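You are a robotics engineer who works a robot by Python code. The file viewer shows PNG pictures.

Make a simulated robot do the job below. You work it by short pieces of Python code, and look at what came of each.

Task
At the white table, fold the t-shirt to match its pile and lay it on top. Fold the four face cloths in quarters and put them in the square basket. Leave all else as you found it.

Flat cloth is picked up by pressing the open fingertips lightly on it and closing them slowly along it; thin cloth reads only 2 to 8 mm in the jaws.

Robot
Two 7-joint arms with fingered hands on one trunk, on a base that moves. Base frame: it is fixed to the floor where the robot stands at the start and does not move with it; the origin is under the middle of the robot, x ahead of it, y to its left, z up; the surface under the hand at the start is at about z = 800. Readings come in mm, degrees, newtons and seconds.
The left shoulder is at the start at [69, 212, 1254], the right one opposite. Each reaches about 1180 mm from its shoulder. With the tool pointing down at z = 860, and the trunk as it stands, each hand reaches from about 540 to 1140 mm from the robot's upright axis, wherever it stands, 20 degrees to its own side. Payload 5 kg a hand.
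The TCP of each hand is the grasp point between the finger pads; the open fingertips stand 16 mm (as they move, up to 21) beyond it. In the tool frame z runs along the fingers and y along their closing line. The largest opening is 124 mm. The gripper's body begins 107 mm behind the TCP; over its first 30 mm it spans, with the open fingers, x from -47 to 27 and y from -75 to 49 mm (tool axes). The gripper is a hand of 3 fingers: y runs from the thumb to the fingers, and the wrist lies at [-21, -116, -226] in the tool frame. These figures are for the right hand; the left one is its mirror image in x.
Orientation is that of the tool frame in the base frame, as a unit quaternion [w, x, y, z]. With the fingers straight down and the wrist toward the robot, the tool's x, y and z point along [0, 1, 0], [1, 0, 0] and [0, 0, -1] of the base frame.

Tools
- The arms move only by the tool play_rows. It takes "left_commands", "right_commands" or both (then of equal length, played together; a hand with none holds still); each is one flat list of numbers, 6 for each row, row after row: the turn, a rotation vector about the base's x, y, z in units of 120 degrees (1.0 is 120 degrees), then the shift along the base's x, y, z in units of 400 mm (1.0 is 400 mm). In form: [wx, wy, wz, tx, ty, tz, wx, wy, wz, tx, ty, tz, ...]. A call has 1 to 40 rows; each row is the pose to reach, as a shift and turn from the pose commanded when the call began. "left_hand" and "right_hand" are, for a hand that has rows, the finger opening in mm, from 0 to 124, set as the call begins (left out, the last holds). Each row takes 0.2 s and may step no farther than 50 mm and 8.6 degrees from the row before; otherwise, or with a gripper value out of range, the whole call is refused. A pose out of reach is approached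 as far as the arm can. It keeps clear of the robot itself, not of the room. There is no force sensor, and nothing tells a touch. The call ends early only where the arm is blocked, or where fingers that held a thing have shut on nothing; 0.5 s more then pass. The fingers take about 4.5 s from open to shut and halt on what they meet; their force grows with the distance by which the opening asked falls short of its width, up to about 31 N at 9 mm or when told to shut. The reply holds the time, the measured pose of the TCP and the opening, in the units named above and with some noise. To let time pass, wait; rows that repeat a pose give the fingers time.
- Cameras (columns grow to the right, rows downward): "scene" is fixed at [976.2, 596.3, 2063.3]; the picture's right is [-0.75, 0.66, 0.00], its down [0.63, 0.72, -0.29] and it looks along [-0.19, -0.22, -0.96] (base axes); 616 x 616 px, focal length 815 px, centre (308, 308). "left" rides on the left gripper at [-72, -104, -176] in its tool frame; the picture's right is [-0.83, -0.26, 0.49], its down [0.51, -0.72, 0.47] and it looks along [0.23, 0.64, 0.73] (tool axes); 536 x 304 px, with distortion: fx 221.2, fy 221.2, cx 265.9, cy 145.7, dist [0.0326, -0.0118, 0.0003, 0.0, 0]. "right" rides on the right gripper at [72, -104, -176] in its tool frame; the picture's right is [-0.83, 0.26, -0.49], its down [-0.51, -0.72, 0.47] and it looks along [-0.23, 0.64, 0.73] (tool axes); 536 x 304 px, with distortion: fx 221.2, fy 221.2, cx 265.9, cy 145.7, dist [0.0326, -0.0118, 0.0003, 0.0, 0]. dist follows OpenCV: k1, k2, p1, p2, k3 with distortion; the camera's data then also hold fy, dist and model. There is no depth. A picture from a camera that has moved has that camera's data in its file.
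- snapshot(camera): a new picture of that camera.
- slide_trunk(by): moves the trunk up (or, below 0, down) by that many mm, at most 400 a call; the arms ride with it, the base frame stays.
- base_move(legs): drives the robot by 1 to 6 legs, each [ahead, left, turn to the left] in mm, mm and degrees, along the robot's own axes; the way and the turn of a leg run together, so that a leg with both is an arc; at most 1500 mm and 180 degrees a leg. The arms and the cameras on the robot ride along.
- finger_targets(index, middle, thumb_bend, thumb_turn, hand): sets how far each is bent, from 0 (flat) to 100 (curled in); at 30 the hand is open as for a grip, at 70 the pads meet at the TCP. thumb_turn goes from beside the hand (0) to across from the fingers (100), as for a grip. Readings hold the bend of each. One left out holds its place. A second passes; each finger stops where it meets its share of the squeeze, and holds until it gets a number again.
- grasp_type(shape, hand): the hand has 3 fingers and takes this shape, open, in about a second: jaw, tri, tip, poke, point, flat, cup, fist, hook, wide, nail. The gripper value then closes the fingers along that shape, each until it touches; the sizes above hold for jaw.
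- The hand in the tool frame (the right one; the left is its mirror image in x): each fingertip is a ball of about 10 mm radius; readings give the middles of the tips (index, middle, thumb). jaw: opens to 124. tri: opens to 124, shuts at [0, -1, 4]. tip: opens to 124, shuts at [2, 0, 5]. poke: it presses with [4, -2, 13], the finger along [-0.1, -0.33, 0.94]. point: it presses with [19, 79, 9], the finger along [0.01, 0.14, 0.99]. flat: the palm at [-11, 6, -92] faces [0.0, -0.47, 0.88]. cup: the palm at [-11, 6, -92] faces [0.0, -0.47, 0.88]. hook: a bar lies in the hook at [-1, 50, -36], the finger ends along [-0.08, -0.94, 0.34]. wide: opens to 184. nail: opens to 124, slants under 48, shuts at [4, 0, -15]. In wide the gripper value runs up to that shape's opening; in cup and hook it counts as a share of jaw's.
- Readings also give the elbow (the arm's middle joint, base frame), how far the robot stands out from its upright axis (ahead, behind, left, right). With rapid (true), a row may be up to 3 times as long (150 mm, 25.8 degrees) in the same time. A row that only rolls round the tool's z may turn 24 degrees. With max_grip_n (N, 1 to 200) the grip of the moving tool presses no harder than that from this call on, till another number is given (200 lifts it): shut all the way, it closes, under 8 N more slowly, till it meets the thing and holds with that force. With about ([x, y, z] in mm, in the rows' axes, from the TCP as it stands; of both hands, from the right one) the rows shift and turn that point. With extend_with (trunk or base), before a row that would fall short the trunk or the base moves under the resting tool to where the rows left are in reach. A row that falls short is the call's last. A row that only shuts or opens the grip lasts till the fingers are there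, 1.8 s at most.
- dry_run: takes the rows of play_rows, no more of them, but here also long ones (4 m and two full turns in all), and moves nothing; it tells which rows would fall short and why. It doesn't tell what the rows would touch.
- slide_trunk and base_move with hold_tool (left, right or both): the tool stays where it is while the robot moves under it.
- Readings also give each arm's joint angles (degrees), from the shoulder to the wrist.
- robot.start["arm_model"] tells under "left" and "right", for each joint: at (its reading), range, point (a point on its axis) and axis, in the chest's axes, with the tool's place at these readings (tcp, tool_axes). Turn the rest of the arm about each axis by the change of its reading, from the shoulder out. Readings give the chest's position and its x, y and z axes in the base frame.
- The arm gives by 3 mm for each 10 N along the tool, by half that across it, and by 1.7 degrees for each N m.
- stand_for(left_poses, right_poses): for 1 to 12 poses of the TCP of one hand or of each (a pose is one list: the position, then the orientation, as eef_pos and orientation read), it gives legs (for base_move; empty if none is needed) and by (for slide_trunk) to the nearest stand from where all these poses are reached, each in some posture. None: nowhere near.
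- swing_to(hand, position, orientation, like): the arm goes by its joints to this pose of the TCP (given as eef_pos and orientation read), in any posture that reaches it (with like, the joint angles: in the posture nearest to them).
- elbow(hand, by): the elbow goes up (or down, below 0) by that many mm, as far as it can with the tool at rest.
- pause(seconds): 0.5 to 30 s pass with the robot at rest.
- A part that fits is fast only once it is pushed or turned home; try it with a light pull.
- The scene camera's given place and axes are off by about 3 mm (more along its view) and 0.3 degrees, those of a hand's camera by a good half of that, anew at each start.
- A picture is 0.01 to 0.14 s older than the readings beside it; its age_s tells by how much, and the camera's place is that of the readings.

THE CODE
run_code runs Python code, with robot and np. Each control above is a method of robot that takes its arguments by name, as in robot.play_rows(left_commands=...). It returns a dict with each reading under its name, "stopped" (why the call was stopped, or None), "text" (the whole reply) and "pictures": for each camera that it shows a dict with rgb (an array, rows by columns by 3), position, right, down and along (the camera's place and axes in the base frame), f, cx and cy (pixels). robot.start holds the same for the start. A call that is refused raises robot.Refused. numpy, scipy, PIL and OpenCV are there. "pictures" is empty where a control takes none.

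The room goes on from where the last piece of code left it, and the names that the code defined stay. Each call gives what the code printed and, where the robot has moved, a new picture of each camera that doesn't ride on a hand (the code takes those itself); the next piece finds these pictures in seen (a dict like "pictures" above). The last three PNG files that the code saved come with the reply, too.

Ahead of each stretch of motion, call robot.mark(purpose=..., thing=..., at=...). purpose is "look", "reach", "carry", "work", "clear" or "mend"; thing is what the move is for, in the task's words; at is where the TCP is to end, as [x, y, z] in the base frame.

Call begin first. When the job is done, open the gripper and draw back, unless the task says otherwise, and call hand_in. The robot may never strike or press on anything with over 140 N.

Request:
begin()

```text
The code runs in /workdir/runs/start0.
time: 0.0
left_eef_pos: [477.7, 569.2, 994.5]
left_orientation: [-0.001, 0.708, 0.706, -0.001]
left_width: 123.6
left_shape: jaw
left_bend: [30.0, 30.0, 30.0, 97.0]
left_fingertips: [[-8.9, 70.5, 4.4], [16.1, 71.6, 5.0], [0.3, -71.7, 2.9]]
left_joint angles: [6.7, 49.5, 45.7, 126.3, 63.0, -89.6, 4.3]
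left_elbow: [-4.2, 591.9, 971.0]
right_eef_pos: [599.9, 3.8, 996.4]
right_orientation: [0.001, 0.708, 0.706, -0.004]
right_width: 123.7
right_shape: jaw
right_bend: [30.0, 30.0, 30.0, 97.0]
right_fingertips: [[8.3, 71.1, 3.7], [-16.3, 72.5, 5.2], [-0.1, -71.9, 1.9]]
right_joint angles: [104.8, 34.9, -82.8, 129.1, 46.4, -97.4, 88.7]
right_elbow: [473.9, -456.1, 1177.9]
trunk travel left (down, up): [-447.0, 116.0]
robot x, y, heading: [-2.7, -2.5, 0.0]
stands out: [700.0, 260.0, 680.0, 530.0]
chest position: [50.6, -0.1, 1262.5]
chest axes: [[0.8991, -0.0001, -0.4377], [0.0001, 1.0, 0.0], [0.4377, 0.0, 0.8991]]
at 0 s; pictures: scene
```

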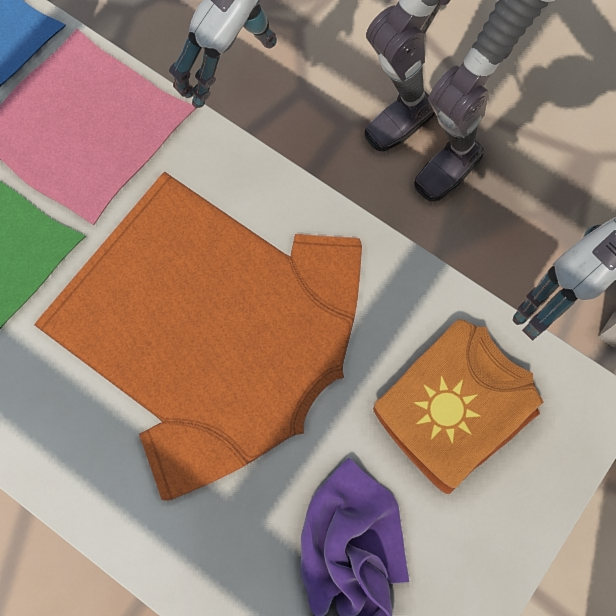

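```python
import numpy as np, json
from PIL import Image
print(robot.start.keys())
print([m for m in dir(robot) if not m.startswith('_')])
pics={}
for c in ['scene','left','right']:
    r=robot.snapshot(camera=c)
    p=r['pictures'][c]
    pics[c]=p
    print(c,{k:v for k,v in p.items() if k!='rgb'})
    im=Image.fromarray(p['rgb'])
    im=im.resize((im.width*2,im.height*2),Image.LANCZOS)
    im.save(f'{c}0.png')
print(robot.start['arm_model'])
print(robot.start['text'])
```

```text
dict_keys(['stopped', 'text', 'time', 'left_eef_pos', 'left_orientation', 'left_width', 'left_shape', 'left_bend', 'left_fingertips', 'left_joint angles', 'left_elbow', 'right_eef_pos', 'right_orientation', 'right_width', 'right_shape', 'right_bend', 'right_fingertips', 'right_joint angles', 'right_elbow', 'trunk travel left (down, up)', 'robot x, y, heading', 'stands out', 'chest position', 'chest axes', 'pictures', 'arm_model'])
['Refused', 'start']
scene {'position': array([ 976.2,  596.3, 2063.3]), 'right': array([-0.7491,  0.6624,  0.    ]), 'down': array([ 0.6344,  0.7174, -0.2878]), 'along': array([-0.1906, -0.2156, -0.9577]), 'f': 815.3, 'cx': 308.0, 'cy': 308.0, 'age_s': 0.024}
left {'position': array([ 373.5,  495.9, 1171. ]), 'right': array([-0.2649, -0.8298, -0.4911]), 'down': array([-0.7219,  0.5083, -0.4696]), 'along': array([ 0.6393,  0.2302, -0.7337]), 'f': 221.2, 'cx': 265.9, 'cy': 145.7, 'fy': 221.2, 'dist': array([ 0.0326, -0.0118,  0.0003,  0.    ,  0.    ]), 'model': 'radial', 'age_s': 0.046}
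right {'position': array([ 495.2,   77.7, 1173.4]), 'right': array([ 0.2618, -0.8273,  0.4971]), 'down': array([-0.7253, -0.5084, -0.4641]), 'along': array([ 0.6368, -0.2391, -0.7331]), 'f': 221.2, 'cx': 265.9, 'cy': 145.7, 'fy': 221.2, 'dist': array([ 0.0326, -0.0118,  0.0003,  0.    ,  0.    ]), 'model': 'radial', 'age_s': 0.053}
{'left': {'at': [6.73, 49.54, 45.68, 126.27, 62.99, -89.56, 4.26], 'range': [[-66.0, 170.0], [-23.0, 147.0], [-147.0, 147.0], [2.0, 144.0], [-164.0, 164.0], [-115.0, 115.0], [-172.0, 172.0]], 'point': [[20.0, 127.9, 0.0], [20.0, 211.7, 0.0], [30.9, 320.9, -92.5], [79.0, 592.4, -286.0], [160.0, 613.6, -166.6], [299.0, 590.8, 98.6], [348.0, 590.8, 73.4]], 'axis': [[0.0, -1.0, 0.0], [0.9931, 0.0, 0.1172], [-0.076, -0.7608, 0.6445], [0.7728, -0.4534, -0.4441], [-0.463, 0.0757, -0.8831], [-0.0357, -0.9971, -0.0668], [-0.8892, 0.0012, 0.4576]], 'slides': [False, False, False, False, False, False, False], 'tcp': [501.3, 569.3, -54.2], 'tool_axes': [[0.0017, 1.0, 0.0008], [0.9005, -0.0019, 0.4348], [0.4348, -0.0001, -0.9005]]}, 'right': {'at': [104.83, 34.88, -82.83, 129.08, 46.41, -97.43, 88.72], 'range': [[-66.0, 170.0], [-23.0, 147.0], [-147.0, 147.0], [2.0, 144.0], [-164.0, 164.0], [-115.0, 115.0], [-172.0, 172.0]], 'point': [[20.0, -128.0, 0.0], [20.0, -211.7, 0.0], [133.8, -293.8, 30.1], [417.9, -456.1, 110.0], [437.7, -313.3, 132.3], [408.0, -15.4, 154.5], [456.8, -15.8, 129.3]], 'axis': [[0.0, -1.0, 0.0], [0.256, 0.0, -0.9667], [0.793, -0.5718, 0.21], [-0.323, -0.1024, 0.9409], [-0.099, 0.9923, 0.074], [0.4591, -0.0204, 0.8882], [0.8883, -0.0073, -0.4593]], 'slides': [False, False, False, False, False, False, False], 'tcp': [610.1, 4.1, 1.3], 'tool_axes': [[0.0056, 1.0, -0.0051], [0.9014, -0.0028, 0.433], [0.433, -0.0071, -0.9014]]}}
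time: 0.0
left_eef_pos: [477.7, 569.2, 994.5]
left_orientation: [-0.001, 0.708, 0.706, -0.001]
left_width: 123.6
left_shape: jaw
left_bend: [30.0, 30.0, 30.0, 97.0]
left_fingertips: [[-8.9, 70.5, 4.4], [16.1, 71.6, 5.0], [0.3, -71.7, 2.9]]
left_joint angles: [6.7, 49.5, 45.7, 126.3, 63.0, -89.6, 4.3]
left_elbow: [-4.2, 591.9, 971.0]
right_eef_pos: [599.9, 3.8, 996.4]
right_orientation: [0.001, 0.708, 0.706, -0.004]
right_width: 123.7
right_shape: jaw
right_bend: [30.0, 30.0, 30.0, 97.0]
right_fingertips: [[8.3, 71.1, 3.7], [-16.3, 72.5, 5.2], [-0.1, -71.9, 1.9]]
right_joint angles: [104.8, 34.9, -82.8, 129.1, 46.4, -97.4, 88.7]
right_elbow: [473.9, -456.1, 1177.9]
trunk travel left (down, up): [-447.0, 116.0]
robot x, y, heading: [-2.7, -2.5, 0.0]
stands out: [700.0, 260.0, 680.0, 530.0]
chest position: [50.6, -0.1, 1262.5]
chest axes: [[0.8991, -0.0001, -0.4377], [0.0001, 1.0, 0.0], [0.4377, 0.0, 0.8991]]
at 0 s; pictures: scene0.png, left0.png, right0.png
```

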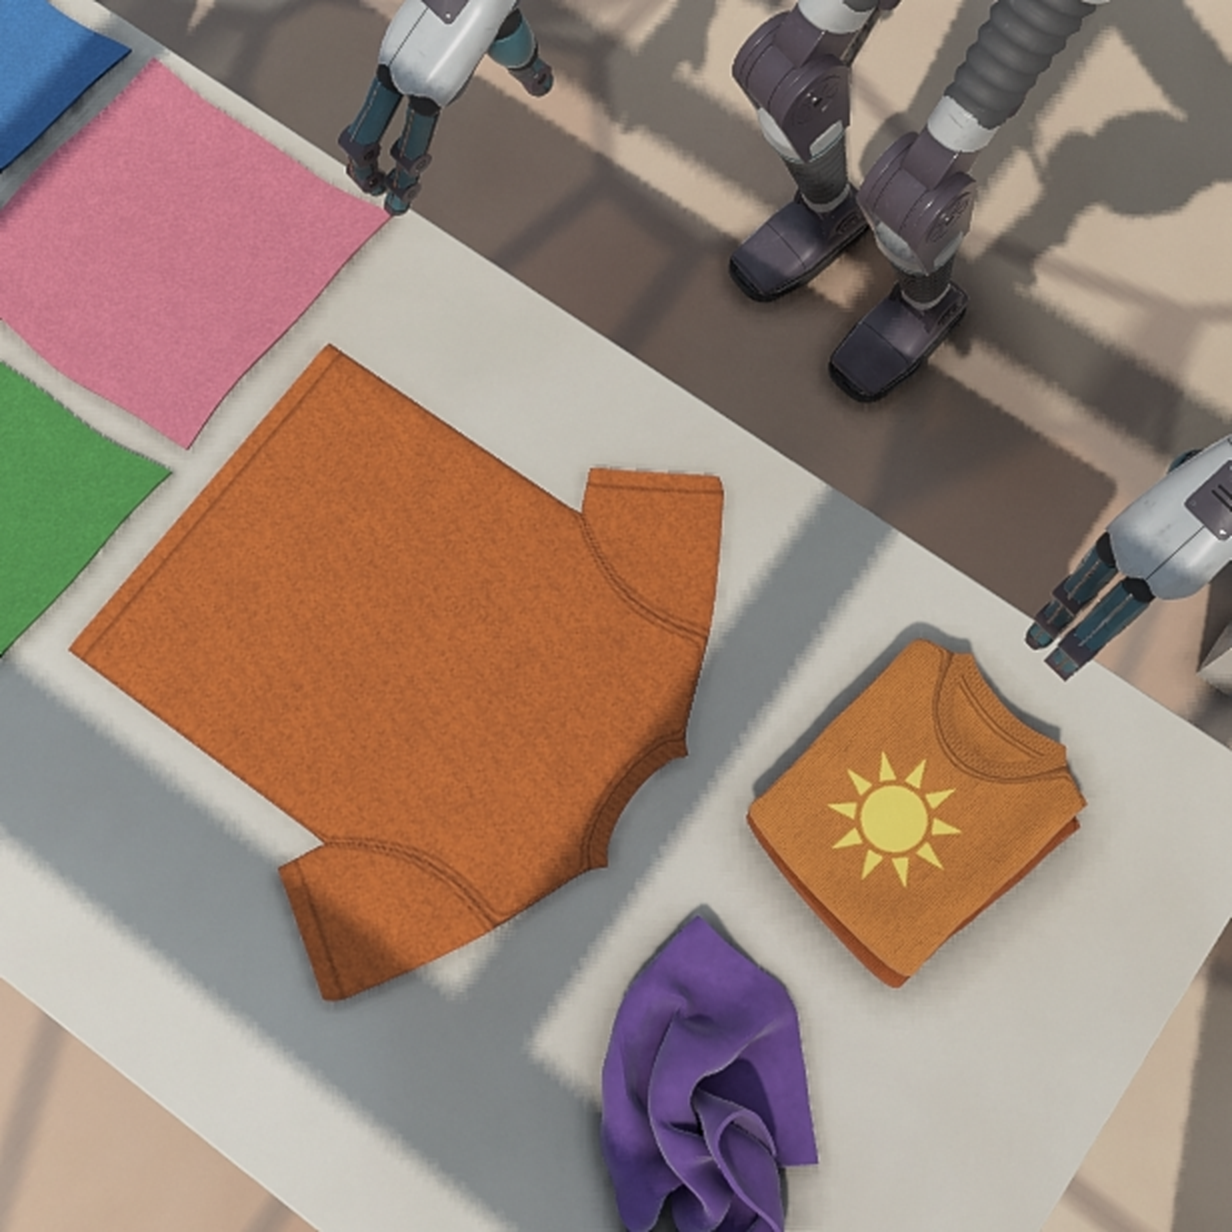

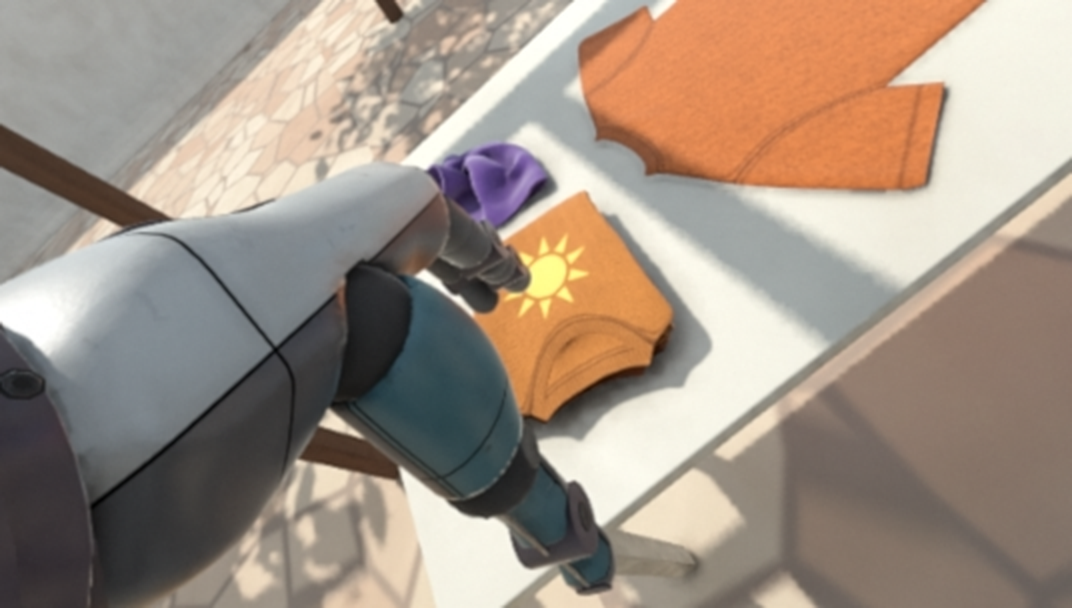

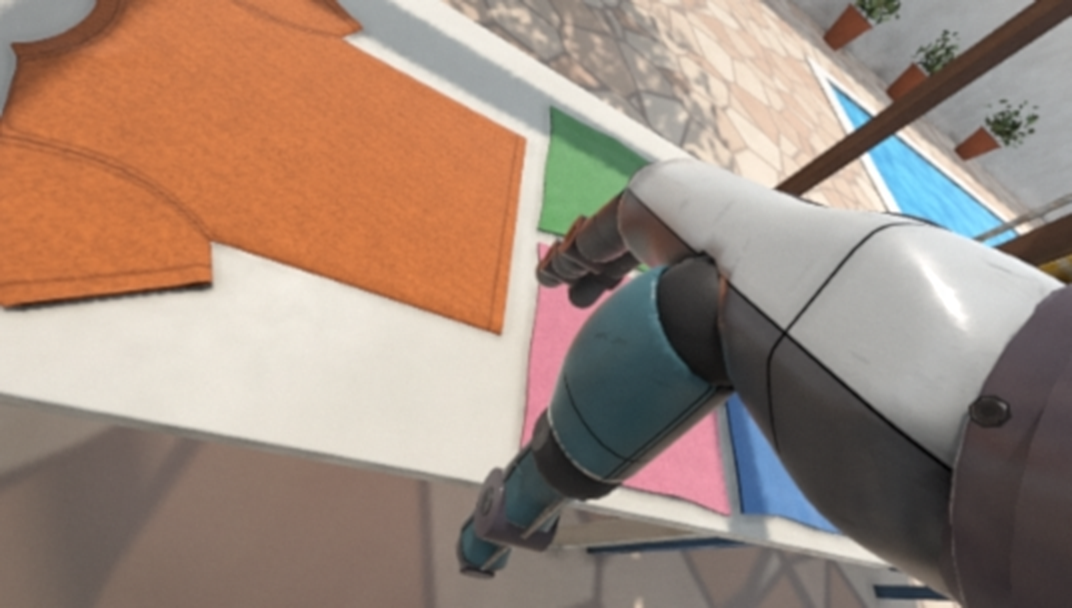

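```python
import cv2
from scipy.spatial.transform import Rotation as Rot
from PIL import ImageDraw
def ray(p,u,v):
    x=(u-p['cx'])/p['f']; y=(v-p['cy'])/p.get('fy',p['f'])
    if 'dist' in p:
        K=np.array([[p['f'],0,p['cx']],[0,p.get('fy',p['f']),p['cy']],[0,0,1.]])
        x,y=cv2.undistortPoints(np.array([[[u,v]]],float),K,np.array(p['dist'],float))[0,0]
    d=np.array(p['right'])*x+np.array(p['down'])*y+np.array(p['along'])
    return np.array(p['position'],float),d/np.linalg.norm(d)
def onz(p,u,v,z):
    o,d=ray(p,u,v); return o+d*(z-o[2])/d[2]
def proj(p,P):
    P=np.asarray(P,float); q=P-np.array(p['position'])
    Z=q@np.array(p['along']); x=q@np.array(p['right'])/Z; y=q@np.array(p['down'])/Z
    if 'dist' in p:
        k1,k2,p1,p2,k3=p['dist']; r2=x*x+y*y
        r2c=np.minimum(r2,3.0)
        s=1+k1*r2c+k2*r2c*r2c+k3*r2c**3
        x,y=x*s+2*p1*x*y+p2*(r2+2*x*x), y*s+p1*(r2+2*y*y)+2*p2*x*y
    u=p['cx']+p['f']*x; v=p['cy']+p.get('fy',p['f'])*y
    u=np.where(Z>1,u,-1e4); v=np.where(Z>1,v,-1e4)
    return np.stack([u,v],-1)
def tri(obs):
    A=np.zeros((3,3)); b=np.zeros(3); rs=[]
    for p,u,v in obs:
        o,d=ray(p,u,v); M=np.eye(3)-np.outer(d,d); A+=M; b+=M@o; rs.append((o,M))
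    X=np.linalg.solve(A,b)
    return X,[round(float(np.linalg.norm(M@(X-o))),1) for o,M in rs]
def ortho(p,xr,yr,z,s=1.0,grid=50,name=None,pts=()):
    # top view: up = +x, left = +y
    H=int((xr[1]-xr[0])*s); W=int((yr[1]-yr[0])*s)
    X=xr[1]-(np.arange(H)+.5)/s; Y=yr[1]-(np.arange(W)+.5)/s
    XX,YY=np.meshgrid(X,Y,indexing='ij')
    uv=proj(p,np.stack([XX,YY,np.full_like(XX,z)],-1)).astype(np.float32)
    im=cv2.remap(p['rgb'],uv[...,0],uv[...,1],cv2.INTER_CUBIC)
    raw=im.copy()
    I=Image.fromarray(im); d=ImageDraw.Draw(I,'RGBA')
    if grid:
        for x in range(int(np.ceil(xr[0]/grid))*grid,int(xr[1])+1,grid):
            r=(xr[1]-x)*s; d.line([(0,r),(W,r)],fill=(0,0,0,90 if x%100==0 else 35)); d.text((2,r-11),str(x),fill=(255,0,0,255))
        for y in range(int(np.ceil(yr[0]/grid))*grid,int(yr[1])+1,grid):
            c=(yr[1]-y)*s; d.line([(c,0),(c,H)],fill=(0,0,0,90 if y%100==0 else 35)); d.text((c+2,2),str(y),fill=(255,0,0,255))
    for q in pts:
        r=(xr[1]-q[0])*s; c=(yr[1]-q[1])*s
        d.ellipse([c-3,r-3,c+3,r+3],outline=(0,0,255,255),width=2)
    if name: I.save(name)
    return raw
def crop(p,box,k,name):
    im=Image.fromarray(p['rgb']).crop(box); im=im.resize((im.width*k,im.height*k),Image.BICUBIC); im.save(name)
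S,L,R=pics['scene'],pics['left'],pics['right']
print(tri([(S,165,172),(R,250,167)]))
print(tri([(S,35.5,325),(R,263,69.5)]))
print(tri([(S,295,234),(R,106,143),(L,472,41)]))
print(tri([(S,361,239),(L,464,93.5),(R,1.5,153)]))
print(tri([(S,291,257),(R,106,120.5),(L,444,43)]))
print(tri([(S,86,235.5),(R,269,115)]))
print(tri([(S,94,224),(R,269,122)]))
print('pile',tri([(S,447.5,409),(L,273,138)]))
print('pile',tri([(S,374.5,408),(L,293,96)]))
print('pile',tri([(S,458,320),(L,336,157)]))
ortho(S,(400,1300),(-400,950),800,s=1.0,name='o.png')
```

```text
(array([746.95239878, -28.49999461, 800.940417  ]), [1.5, 1.5])
(array([1072.07221268,   41.71652022,  794.57973489]), [1.0, 1.0])
(array([655.27227635, 201.35386412, 798.82099014]), [0.5, 1.1, 0.9])
(array([579.19538011, 278.6386478 , 797.32892964]), [1.3, 2.8, 3.0])
(array([687.0626189 , 225.85408248, 797.38467069]), [0.9, 1.1, 1.2])
(array([917.49703295, -26.35991542, 797.26000969]), [1.6, 1.6])
(array([895.02149394, -33.24864178, 797.99749028]), [2.0, 2.0])
pile (array([677.94489078, 580.89051297, 830.99140805]), [1.2, 1.2])
pile (array([759.45135691, 503.93294572, 825.31691977]), [0.6, 0.6])
pile (array([567.19829796, 491.68897678, 830.69798086]), [2.0, 2.0])
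at 0 s; pictures: o.png
```

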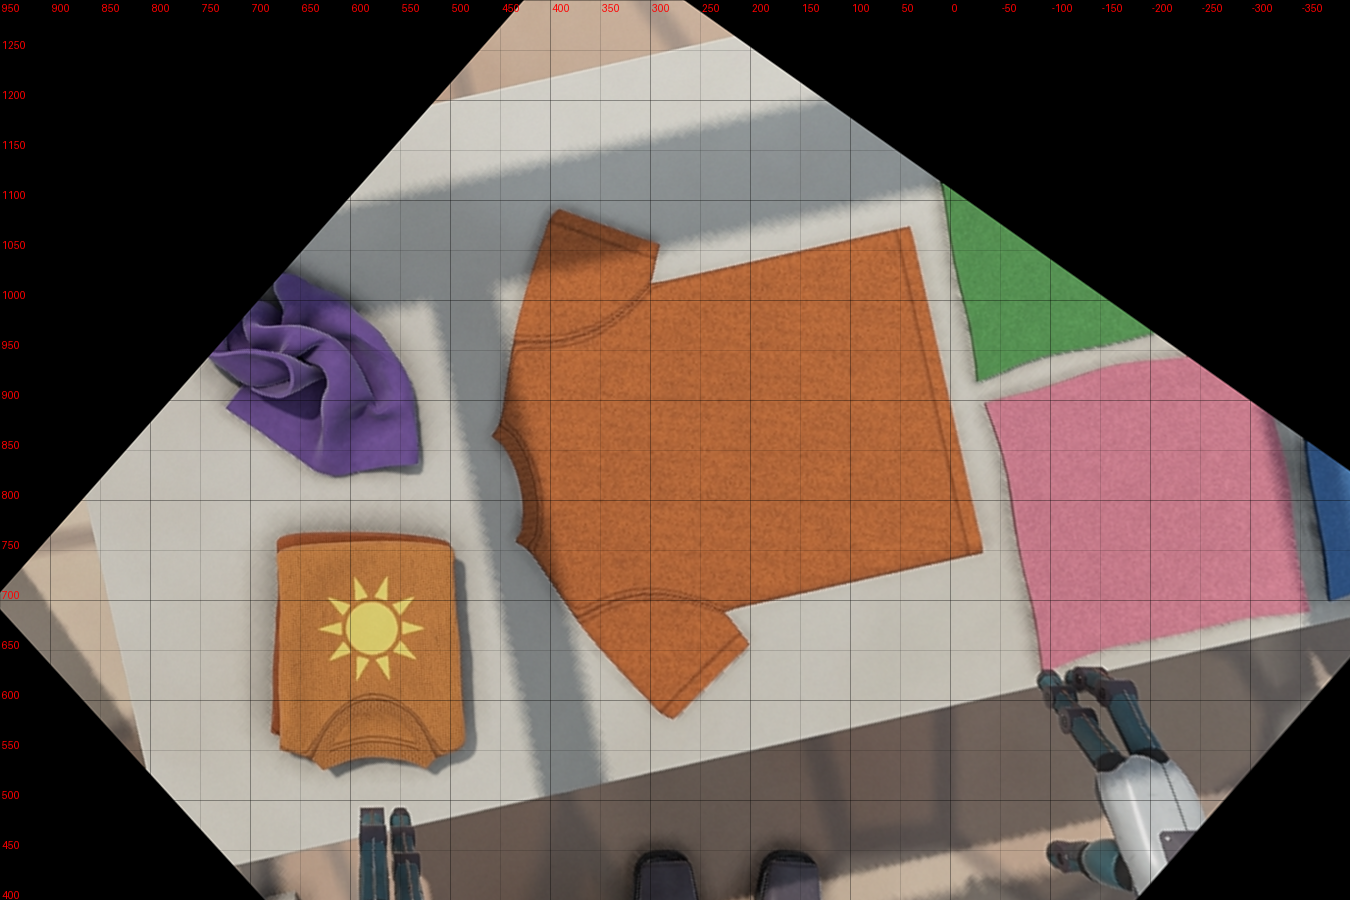

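```python
def avg(cam,n=6):
    ps=[robot.snapshot(camera=cam)['pictures'][cam] for _ in range(n)]
    p=dict(ps[-1]); p['rgb']=np.mean([q['rgb'] for q in ps],0).round().astype(np.uint8)
    for k in ['position','right','down','along']: p[k]=np.mean([q[k] for q in ps],0)
    return p
S=avg('scene');L=avg('left');R=avg('right')
S0,L0,R0=S,L,R
ortho(S,(500,820),(440,740),828,s=3.5,name='a.png')
crop(L,(200,50,400,240),6,'b.png')
crop(S,(280,300,580,616),4,'c.png')
print(onz(S,372,147,20),onz(S,425,197,20))
```

```text
[126.3692977  -96.09709026  20.        ] [120.91950524 110.87064209  20.        ]
at 0 s; pictures: a.png, b.png, c.png
```

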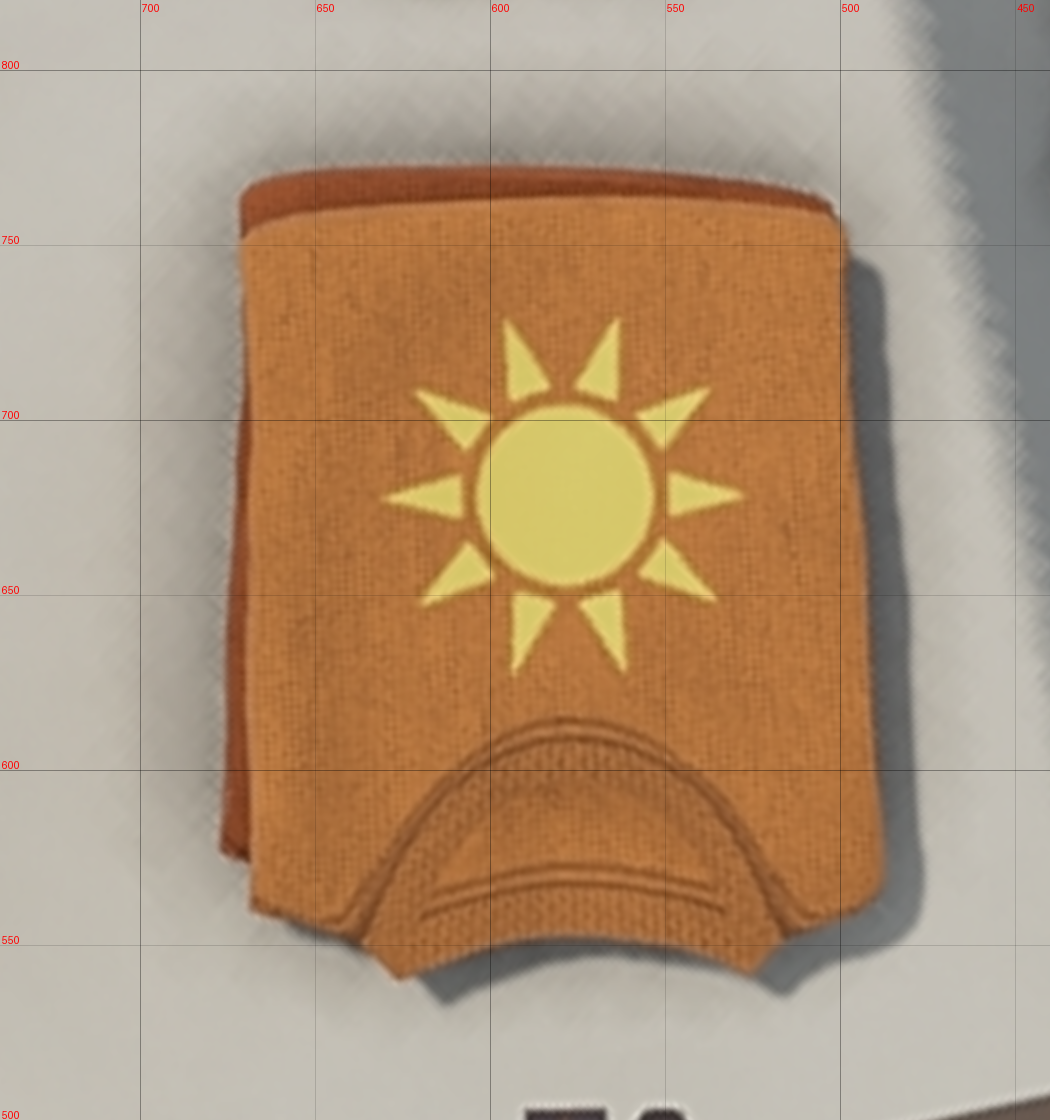

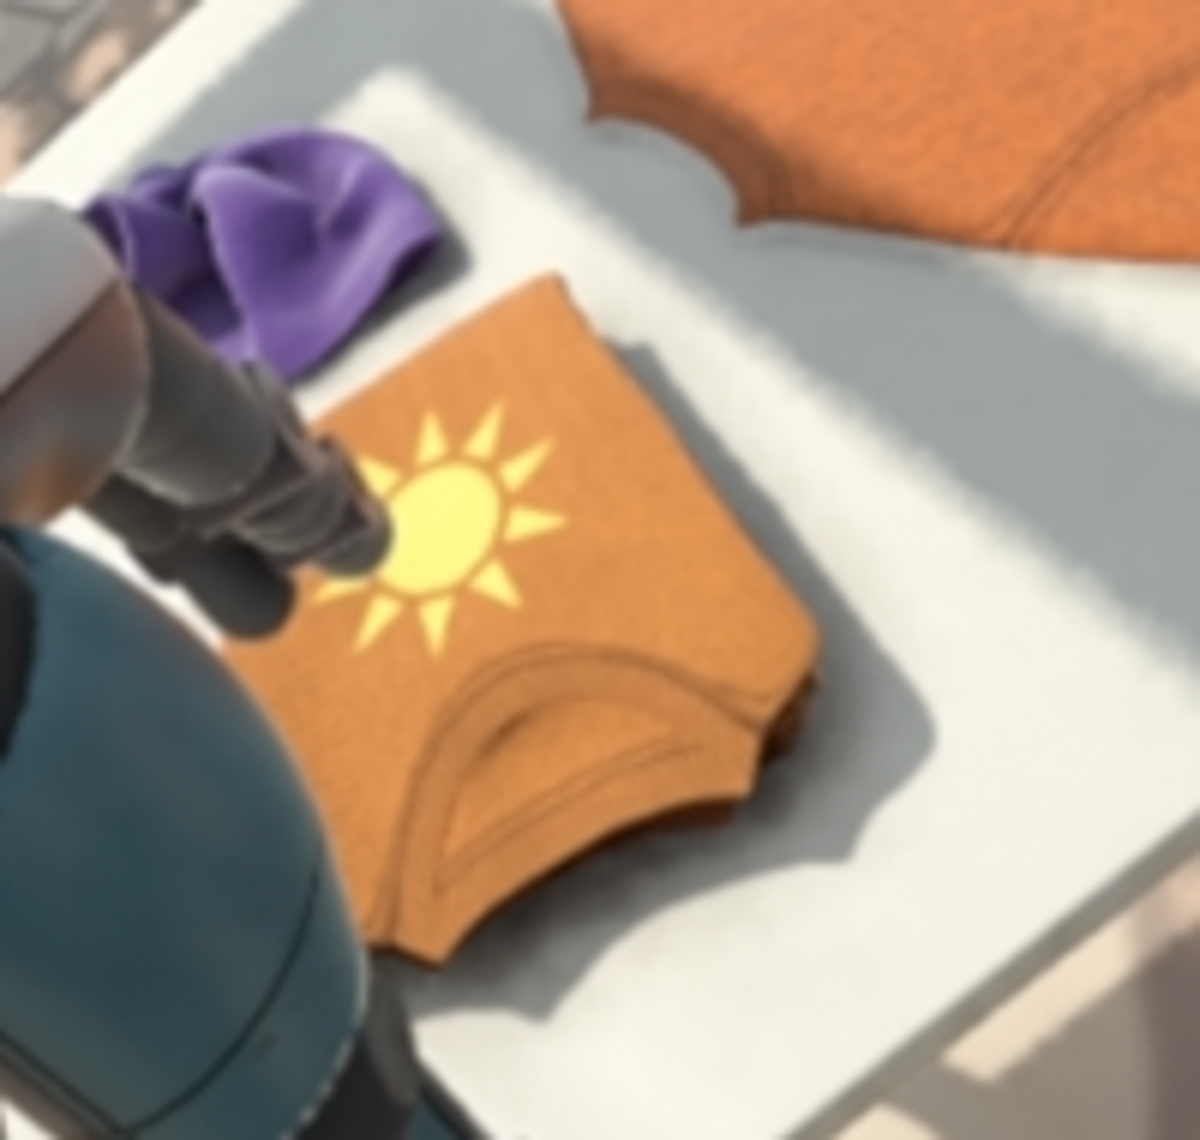

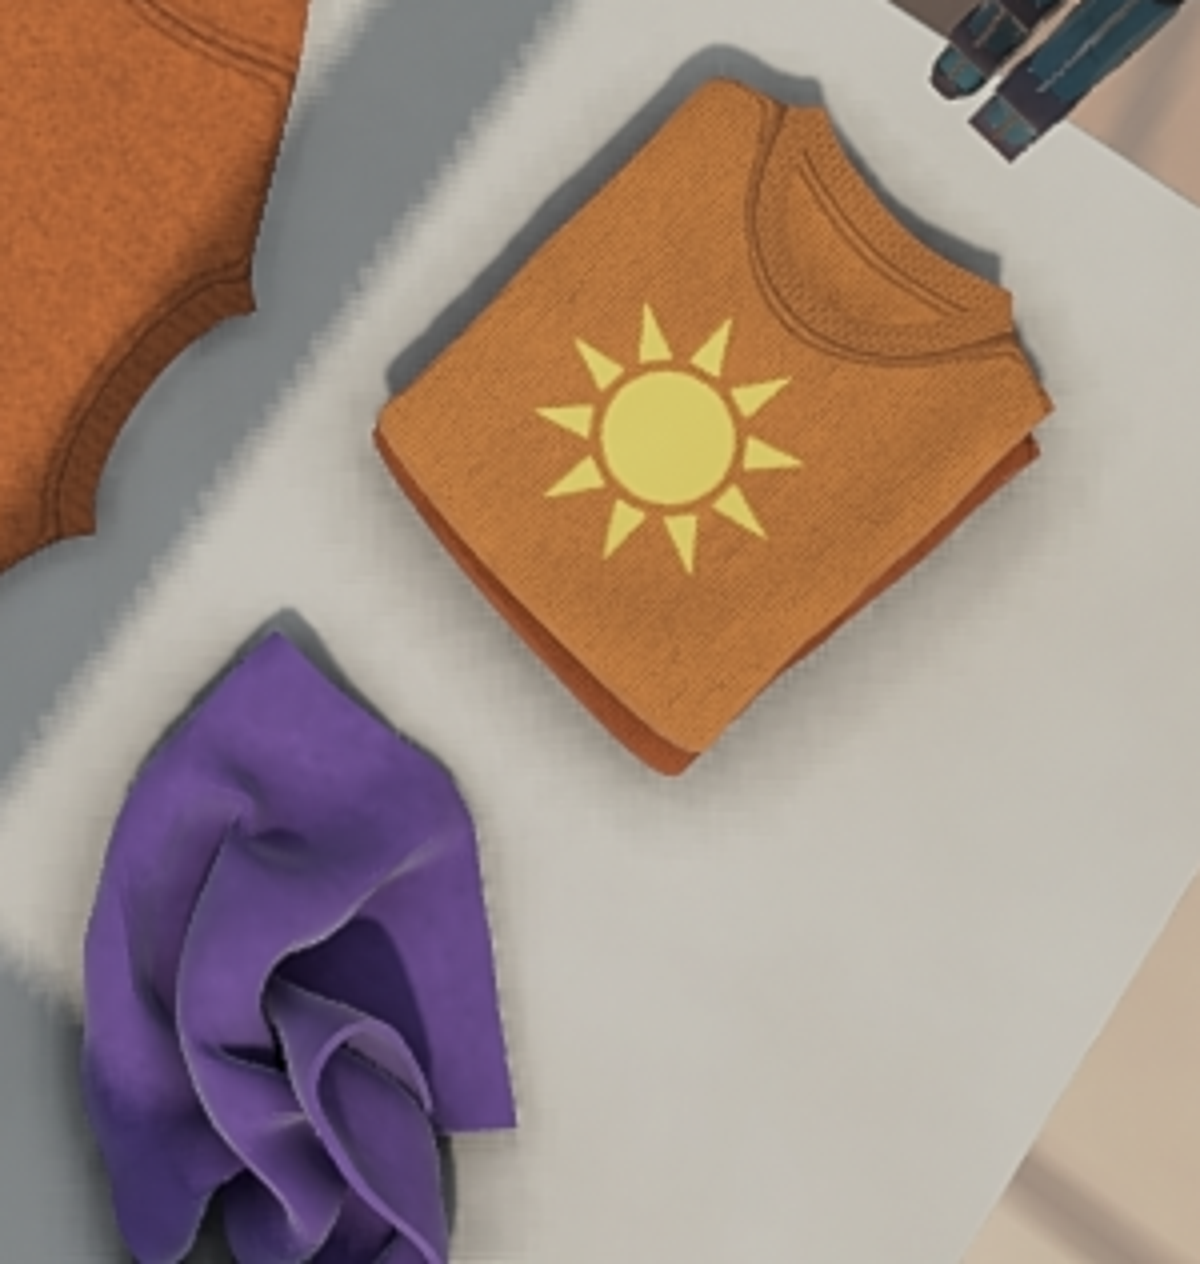

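```python
from scipy.optimize import least_squares
AM=robot.start['arm_model']
def Rv(v): return Rot.from_rotvec(v).as_matrix()
def Rz(d): return Rv([0,0,np.radians(d)])
def q2R(q): return Rot.from_quat([q[1],q[2],q[3],q[0]]).as_matrix()
def R2q(M):
    q=Rot.from_matrix(M).as_quat(); return [float(q[3]),float(q[0]),float(q[1]),float(q[2])]
def rod(a,t):
    K=np.array([[0,-a[2],a[1]],[a[2],0,-a[0]],[-a[1],a[0],0]])
    return np.eye(3)+np.sin(t)*K+(1-np.cos(t))*K@K
MD={}
for h in AM:
    m=AM[h]; ax=np.array(m['axis']); ax/=np.linalg.norm(ax,axis=1)[:,None]
    U,_,Vt=np.linalg.svd(np.array(m['tool_axes']).T)
    MD[h]=dict(at=np.array(m['at']),rng=np.array(m['range']),pt=np.array(m['point']),ax=ax,tcp=np.array(m['tcp']),T=U@Vt)
def fk(h,q):
    m=MD[h]; Rm=np.eye(3); t=np.zeros(3); pts=[]; axs=[]
    for i in range(7):
        pts.append(Rm@m['pt'][i]+t); axs.append(Rm@m['ax'][i])
        r=rod(m['ax'][i],np.radians(q[i]-m['at'][i]))
        t=t+Rm@(m['pt'][i]-r@m['pt'][i]); Rm=Rm@r
    return Rm@m['tcp']+t,Rm@m['T'],np.array(pts),np.array(axs)
st=robot.start
C0=np.array(st['chest position']); CA0=np.array(st['chest axes']).T
for h in ['left','right']:
    p,T,pts,_=fk(h,st[h+'_joint angles']); print(C0+CA0@p, (CA0@T).round(2), (C0+pts@CA0.T).round(0))
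def ik(h,P,T,q0,chest,it=120,w=0.03):
    C,CA=chest; m=MD[h]; p=CA.T@(np.array(P)-C); Tt=CA.T@T
    q=np.array(q0,float); lo=m['rng'][:,0]+3; hi=m['rng'][:,1]-3; mid=(lo+hi)/2; half=(hi-lo)/2
    for k in range(it):
        pp,TT,pts,axs=fk(h,q)
        e=np.r_[(p-pp)/300,Rot.from_matrix(Tt@TT.T).as_rotvec()]
        J=np.vstack([np.cross(axs,pp-pts).T/300,axs.T])
        g=-((q-mid)/half)**3
        free=np.ones(7,bool)
        for _ in range(3):
            Jf=J*free; Ji=Jf.T@np.linalg.inv(Jf@Jf.T+1e-4*np.eye(6))
            dq=Ji@e+((np.eye(7)-Ji@Jf)@(g*free))*(w if k<it-10 else 0)
            bad=((q<=lo+1e-6)&(dq<0))|((q>=hi-1e-6)&(dq>0))
            if not (bad&free).any(): break
            free&=~bad
        n=np.abs(dq).max()
        if n>0.3: dq*=0.3/n
        q=np.clip(q+np.degrees(dq),lo,hi)
    pp,TT,pts,axs=fk(h,q)
    return q,np.linalg.norm(p-pp),np.degrees(np.linalg.norm(Rot.from_matrix(Tt@TT.T).as_rotvec())),C+pts@CA.T
ZT=798.
a=onz(S,130,4,ZT);
# table angle from shirt edges and the table edge
e1=onz(S,230,123,ZT); e2=onz(S,500,299.5,ZT)
print(e1,e2)
TH=12.5
RT=Rz(TH)
def B(u,v,z=0): return RT@np.array([u,v,z],float)
def Tt(P): return RT.T@np.asarray(P,float)
def orthoT(p,ur,vr,z,s=1.0,grid=50,name=None,pts=()):
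    q=dict(p)
    for k in ['position','right','down','along']: q[k]=RT.T@np.array(p[k],float)
    return ortho(q,ur,vr,z,s,grid,name,pts)
orthoT(S,(560,1200),(-300,340),ZT+1,s=2,name='a.png')
orthoT(R,(500,1400),(-1200,300),ZT+1,s=1,name='b.png')
```

```text
[477.26219395 568.92729059 994.07302634] [[ 0.  1. -0.]
 [ 1. -0. -0.]
 [-0. -0. -1.]] [[  69.  128. 1254.]
 [  69.  212. 1254.]
 [  38.  321. 1166.]
 [  -4.  592.  971.]
 [ 121.  613. 1042.]
 [ 362.  591. 1220.]
 [ 395.  591. 1176.]]
[599.62224033   3.97062526 996.63460084] [[ 0.    1.   -0.01]
 [ 1.   -0.   -0.01]
 [-0.01 -0.01 -1.  ]] [[  69. -128. 1254.]
 [  69. -212. 1254.]
 [ 184. -294. 1231.]
 [ 474. -456. 1178.]
 [ 502. -314. 1190.]
 [ 485.  -16. 1223.]
 [ 518.  -16. 1179.]]
[603.4629429 -30.0544974 798.       ] [481.02151855 507.38742534 798.        ]
at 0 s; pictures: a.png, b.png
```

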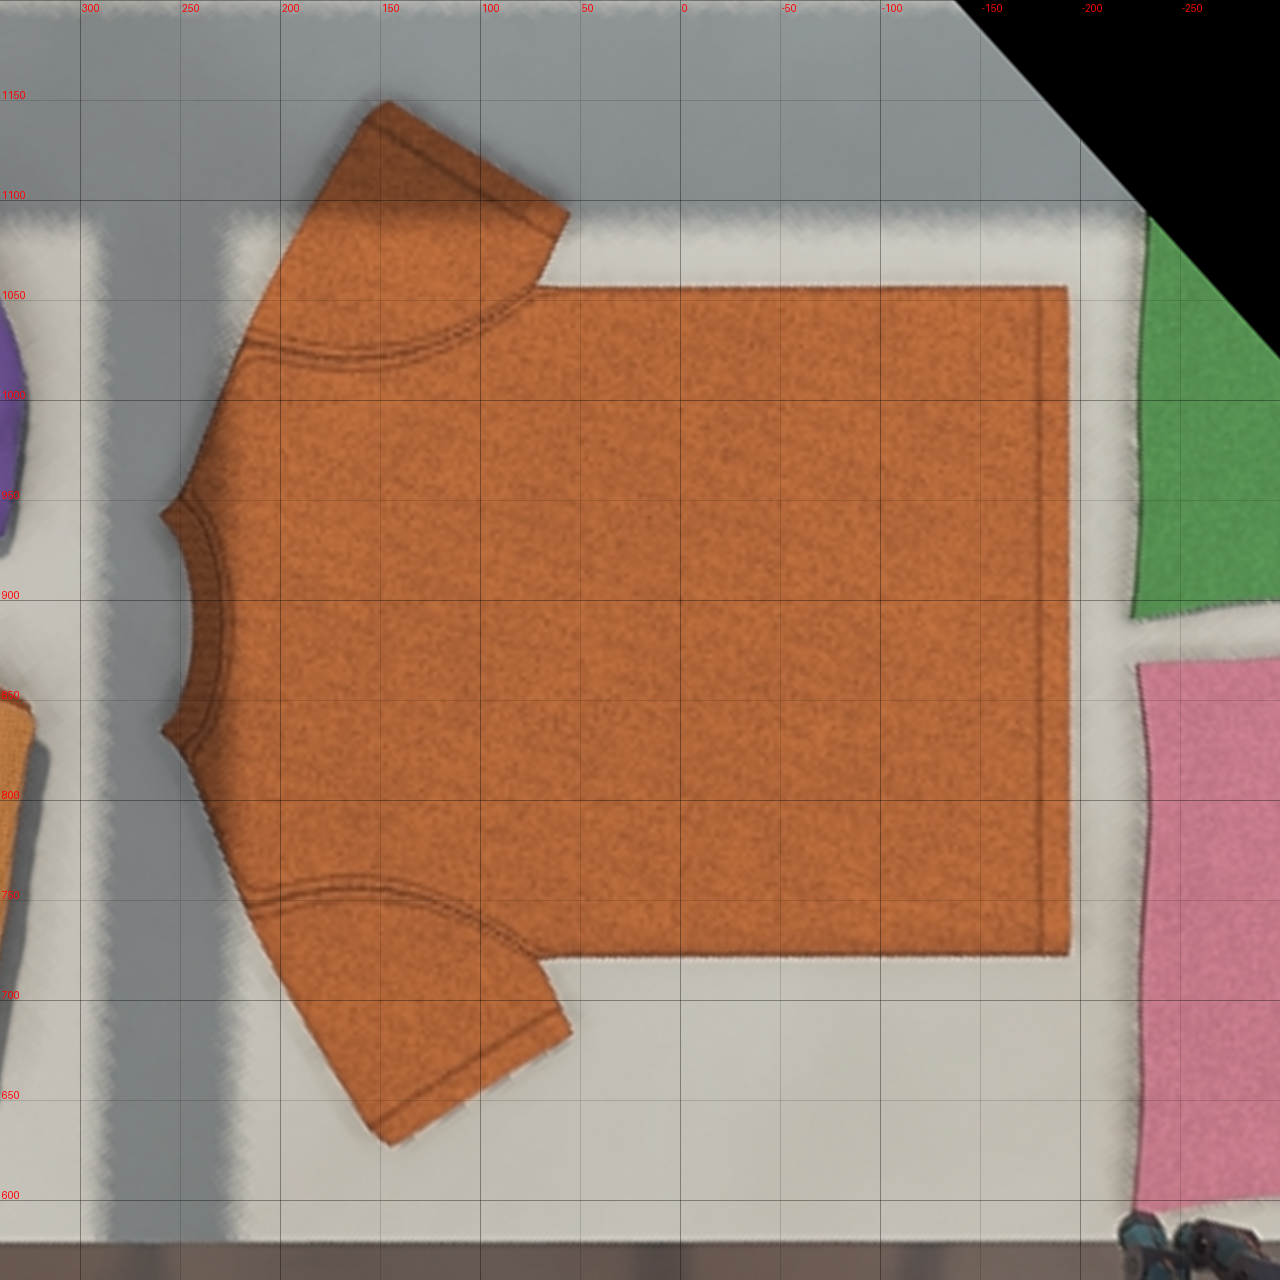

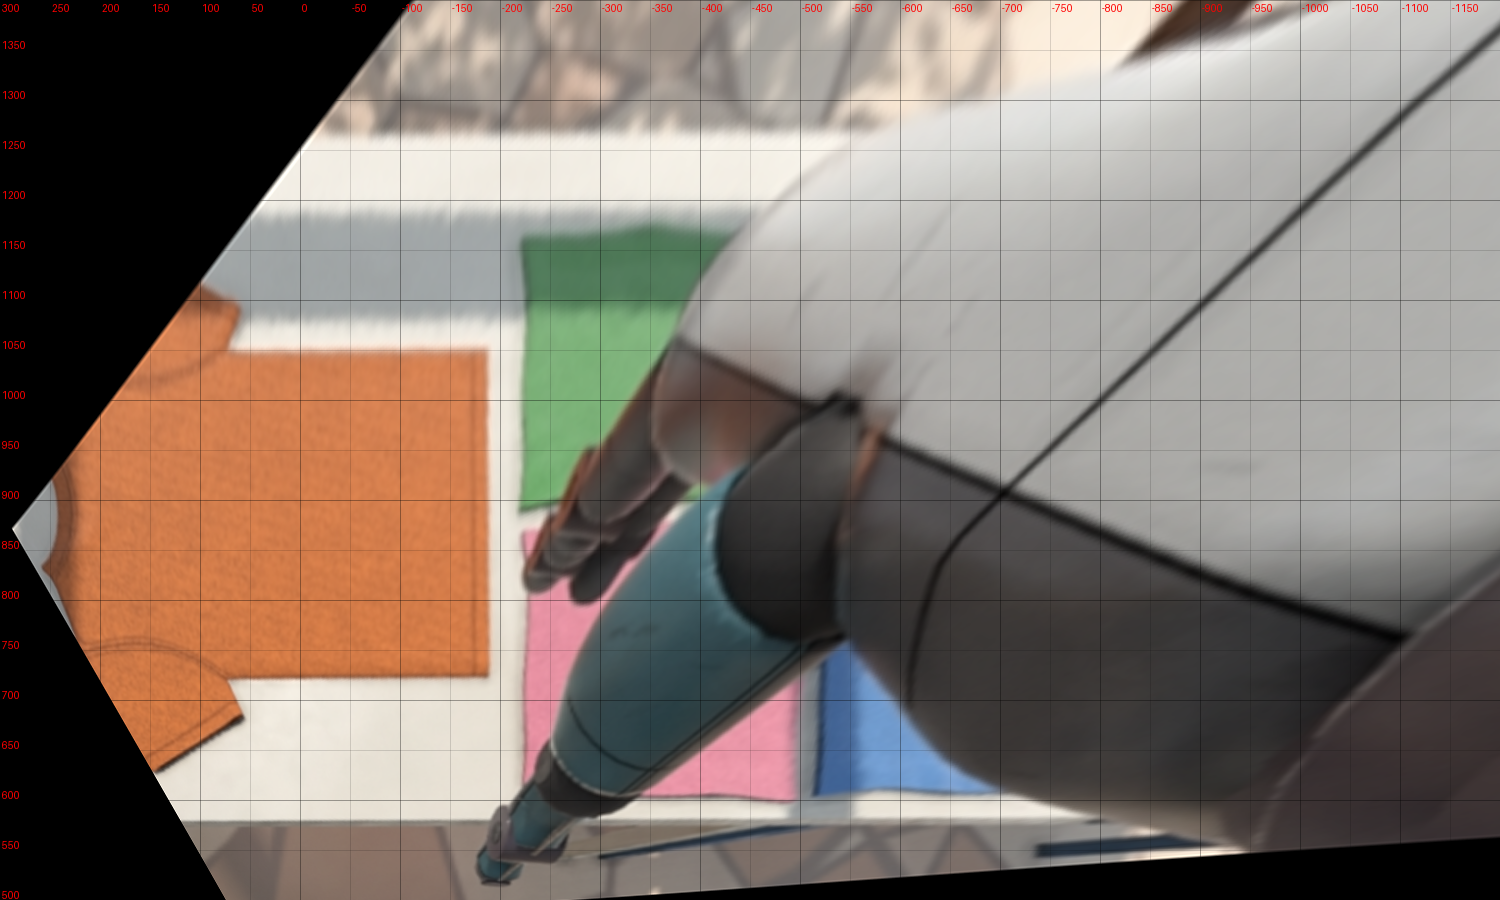

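```python
import time
RD=np.array([[0,1,0],[1,0,0],[0,0,-1.]])
def ori(yaw,tilt=0,roll=0):
    # table axes. yaw: heading of thumb->fingers; tilt>0: tips point that way; roll>0: tips point to the left of it
    return RT@Rz(yaw)@Rv([0,-np.radians(tilt),0])@Rv([np.radians(roll),0,0])@RD
def chest_at(u,v,hd):
    Rm=Rz(TH+hd); return (B(u,v,0)+Rm@(C0-np.array([-2.7,-2.5,0])), Rm@CA0)
def seq(h,poses,chest,q0):
    q=np.array(q0)
    for (u,v,z,*o) in poses:
        q,ep,er,pts=ik(h,B(u,v,z),ori(*o),q,chest)
        print(h,(u,v,z,*o),q.round(0),round(ep,1),round(er,1),'elb',Tt(pts[3]).round(0))
ch=chest_at(130,0,0)
seq('left',[(660,130,900,0,0),(660,130,815,0,0),(800,130,900,0,-25),(945,130,825,0,-55),(1120,130,815,0,0),(980,130,900,0,20),(835,130,825,0,35)],ch,st['left_joint angles'])
seq('right',[(750,-170,900,0,0),(750,-170,815,0,0),(800,-170,860,0,-25),(850,-170,825,0,-55),(1030,-170,815,0,0),(930,-170,825,0,35)],ch,st['right_joint angles'])
def pose7(u,v,z,*o): return list(B(u,v,z))+R2q(ori(*o))
r=robot.stand_for(left_poses=[pose7(660,130,815,0),pose7(945,130,825,0,-55),pose7(1120,130,815,0),pose7(835,130,825,0,35)],right_poses=[pose7(750,-170,815,0),pose7(850,-170,825,0,-55),pose7(1030,-170,815,0),pose7(930,-170,825,0,35)])
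print(r)
```

```text
left (660, 130, 900, 0, 0) [  55.   44.  -45.  141.   24. -101.   61.] 3.7 0.4 elb [400. 530. 951.]
left (660, 130, 815, 0, 0) [ 50.  47. -52. 137.  15. -90.  64.] 0.0 0.0 elb [363. 544. 945.]
left (800, 130, 900, 0, -25) [ 89.  43. -68. 108.  62. -93.  59.] 0.0 0.0 elb [ 541.  513. 1096.]
left (945, 130, 825, 0, -55) [  97.   15.  -74.   40.   77. -100.   25.] 0.0 0.0 elb [ 651.  301. 1112.]
left (1120, 130, 815, 0, 0) [ 90.  22. -67.  60.  41. -58.  40.] 0.0 0.0 elb [ 617.  365. 1068.]
left (980, 130, 900, 0, 20) [ 76.  39. -59. 104.  13. -67.  61.] 0.0 0.0 elb [ 514.  489. 1015.]
left (835, 130, 825, 0, 35) [ 45.  41. -49. 121. -23. -62.  69.] 0.0 0.0 elb [349. 507. 903.]
right (750, -170, 900, 0, 0) [ 86.  58. -74. 130.  36. -80.  73.] 0.0 0.0 elb [ 452. -595. 1119.]
right (750, -170, 815, 0, 0) [ 72.  55. -69. 126.  27. -76.  70.] 0.0 0.0 elb [ 426. -582. 1052.]
right (800, -170, 860, 0, -25) [ 89.  48. -73. 107.  62. -86.  56.] 0.0 0.0 elb [ 517. -540. 1108.]
right (850, -170, 825, 0, -55) [ 96.  32. -81.  70.  86. -97.  38.] 0.0 0.0 elb [ 602. -432. 1114.]
right (1030, -170, 815, 0, 0) [ 87.  36. -70.  81.  40. -62.  49.] 0.0 0.0 elb [ 564. -461. 1065.]
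right (930, -170, 825, 0, 35) [ 56.  43. -53. 109. -16. -54.  73.] 0.0 0.0 elb [ 406. -517.  948.]
{'stopped': None, 'text': 'legs: [[225.0, 300.0, 0.0]]\nby: 0.0', 'legs': [[225.0, 300.0, 0.0]], 'by': 0.0, 'pictures': {}}
at 0 s; pictures: scene
```

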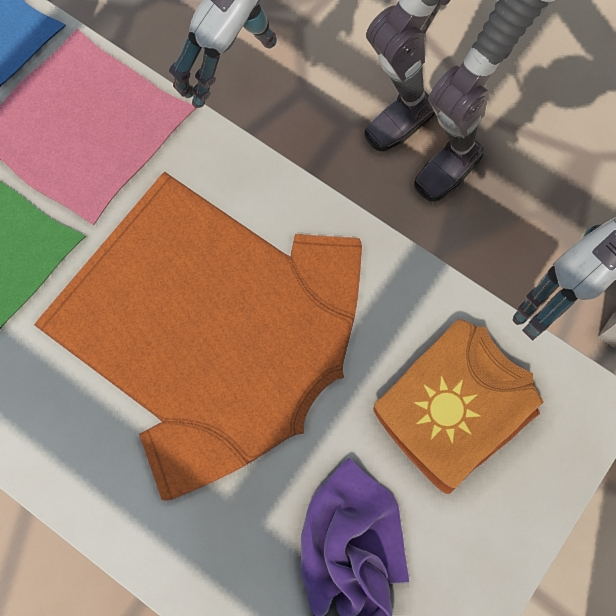

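```python
from scipy.spatial.transform import Slerp
from scipy.interpolate import PchipInterpolator
HS=['left','right']
cmd={}; last={}
def upd(r,sync=False):
    global last
    last=r
    if sync:
        for h in HS: cmd[h]=(np.array(r[h+'_eef_pos'],float),q2R(r[h+'_orientation']))
def ypr(Rm):
    e=Rot.from_matrix(RT.T@Rm@RD.T).as_euler('ZYX',degrees=True); return np.array([e[0],-e[1],e[2]])
def show(r=None,hs=HS):
    r=r or last
    print('t',r['time'],'stopped',r['stopped'],'robot',Tt(list(r['robot x, y, heading'][:2])+[0])[:2].round(0),round(r['robot x, y, heading'][2]-TH,1),'chest z',r['chest position'][2])
    for h in hs:
        P=np.array(r[h+'_eef_pos'])
        print(' ',h,Tt(P).round(1),ypr(q2R(r[h+'_orientation'])).round(1),'err',Tt(P-cmd[h][0]).round(1),'w',r[h+'_width'],'bend',r[h+'_bend'],'\n     tips',r[h+'_fingertips'],'q',np.round(r[h+'_joint angles']))
def mkrows(h,path):
    P0,R0_=cmd[h]; out=[]
    for P,Rm in path:
        out+=list(np.degrees(Rot.from_matrix(Rm@R0_.T).as_rotvec())/120)+list((P-P0)/400)
    return [float(x) for x in out]
def play(l=None,r=None,lw=None,rw=None,dry=False,quiet=False,**kw):
    a={}
    if l is not None and r is not None:
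        n=max(len(l),len(r)); l=l+[l[-1]]*(n-len(l)); r=r+[r[-1]]*(n-len(r))
    if l is not None: a['left_commands']=mkrows('left',l)
    if r is not None: a['right_commands']=mkrows('right',r)
    if dry:
        x=robot.dry_run(**a); print(x['text']); return x
    if lw is not None: a['left_hand']=lw
    if rw is not None: a['right_hand']=rw
    x=robot.play_rows(**a,**kw)
    upd(x)
    if l is not None: cmd['left']=l[-1]
    if r is not None: cmd['right']=r[-1]
    if x['stopped']:
        print('STOPPED',x['text']); 
        if not quiet: show(x)
        upd(x,True); return x
    if not quiet: show(x,[h for h,p in (('left',l),('right',r)) if p is not None])
    return x
def state(h): return np.r_[Tt(cmd[h][0]),ypr(cmd[h][1])]
def P6(w):
    w=list(w)+[0]*(6-len(w)); return (B(*w[:3]),ori(*w[3:6]))
def paths(wl=None,wr=None,step=35,ang=6.5,nmin=2,ease=0.5,start=None):
    # smooth paths through way points (u,v,z,yaw,tilt,roll), both hands in step
    W={}
    for h,w in (('left',wl),('right',wr)):
        if w is not None:
            s0=state(h) if start is None else np.array(start[h],float)
            A=np.array([s0]+[list(x)+[0]*(6-len(x)) for x in w],float)
            A[0,3]+=360*round((A[1,3]-A[0,3])/360); W[h]=A
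    seg=np.max([np.maximum(np.linalg.norm(np.diff(A[:,:3],axis=0),axis=1)/step,np.linalg.norm(np.diff(A[:,3:],axis=0),axis=1)/ang) for A in W.values()],0)
    seg=np.maximum(seg,0.3); t=np.r_[0,np.cumsum(seg)]
    n=max(nmin,int(np.ceil(t[-1])))
    while True:
        s=np.arange(n+1)/n; s=(1-ease)*s+ease*(3*s*s-2*s**3)
        out={}; ok=True
        for h,A in W.items():
            X=PchipInterpolator(t,A)(s*t[-1]); pp=[P6(x) for x in X]
            for a,b in zip(pp,pp[1:]):
                if np.linalg.norm(a[0]-b[0])>min(48,step*1.3) or np.degrees(Rot.from_matrix(a[1].T@b[1]).magnitude())>min(8.3,ang*1.3): ok=False
            out[h]=pp[1:]
        if ok: break
        n+=1
    return out.get('left'),out.get('right')
def go(wl=None,wr=None,lw=None,rw=None,dry=False,step=35,ang=6.5,nmin=2,ease=0.5,hold=0,**kw):
    l,r=paths(wl,wr,step,ang,nmin,ease)
    if hold:
        l=l and l+[l[-1]]*hold; r=r and r+[r[-1]]*hold
    return play(l,r,lw,rw,dry,**kw)
def leg_to(u,v,hd):
    x,y,h0=last['robot x, y, heading']; d=B(u,v)-np.array([x,y,0]); dth=TH+hd-h0
    t=np.radians(dth); k=1 if abs(t)<1e-6 else (t/2)/np.sin(t/2)
    d=Rz(-(h0+dth/2))@d*k
    return [float(d[0]),float(d[1]),float(dth)]
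def mark(p,thing,u,v,z): robot.mark(purpose=p,thing=thing,at=[float(round(x,1)) for x in B(u,v,z)])
upd(robot.start,True)
mark('reach','t-shirt',660,130,820)
lg=leg_to(105,0,0); print(lg)
upd(robot.base_move(legs=[lg]),True); show()
go([(665,135,900,0),(665,132,860,0)],[(748,-170,900,0),(748,-170,860,0)],dry=True)
```

```text
[107.5451901066707, 13.649275098324223, 12.5]
t 1.8 stopped None robot [106.   2.] -0.2 chest z 1262.5
  left [587.1 570.9 994.6] [-0.2 -0.2  0. ] err [0. 0. 0.] w 123.7 bend [30.0, 30.0, 30.0, 97.0] 
     tips [[-8.9, 70.5, 4.4], [16.1, 71.6, 5.0], [0.3, -71.7, 2.9]] q [  7.  50.  46. 126.  63. -90.   4.]
  right [708.6   5.6 996.9] [-0.2 -0.3 -0.4] err [0. 0. 0.] w 123.8 bend [30.0, 30.0, 30.0, 97.0] 
     tips [[8.3, 71.1, 3.7], [-16.3, 72.5, 5.2], [-0.1, -71.9, 1.9]] q [105.  35. -83. 129.  46. -97.  89.]
every row is in reach
left fingertips at the last pose, as now bent (base frame): [[692.0, 280.0, 856.0], [688.0, 304.0, 855.0], [551.0, 257.0, 858.0]]
right fingertips at the last pose, as now bent (base frame): [[835.0, 20.0, 856.0], [841.0, -4.0, 855.0], [697.0, -19.0, 858.0]]
at 2 s; pictures: scene
```

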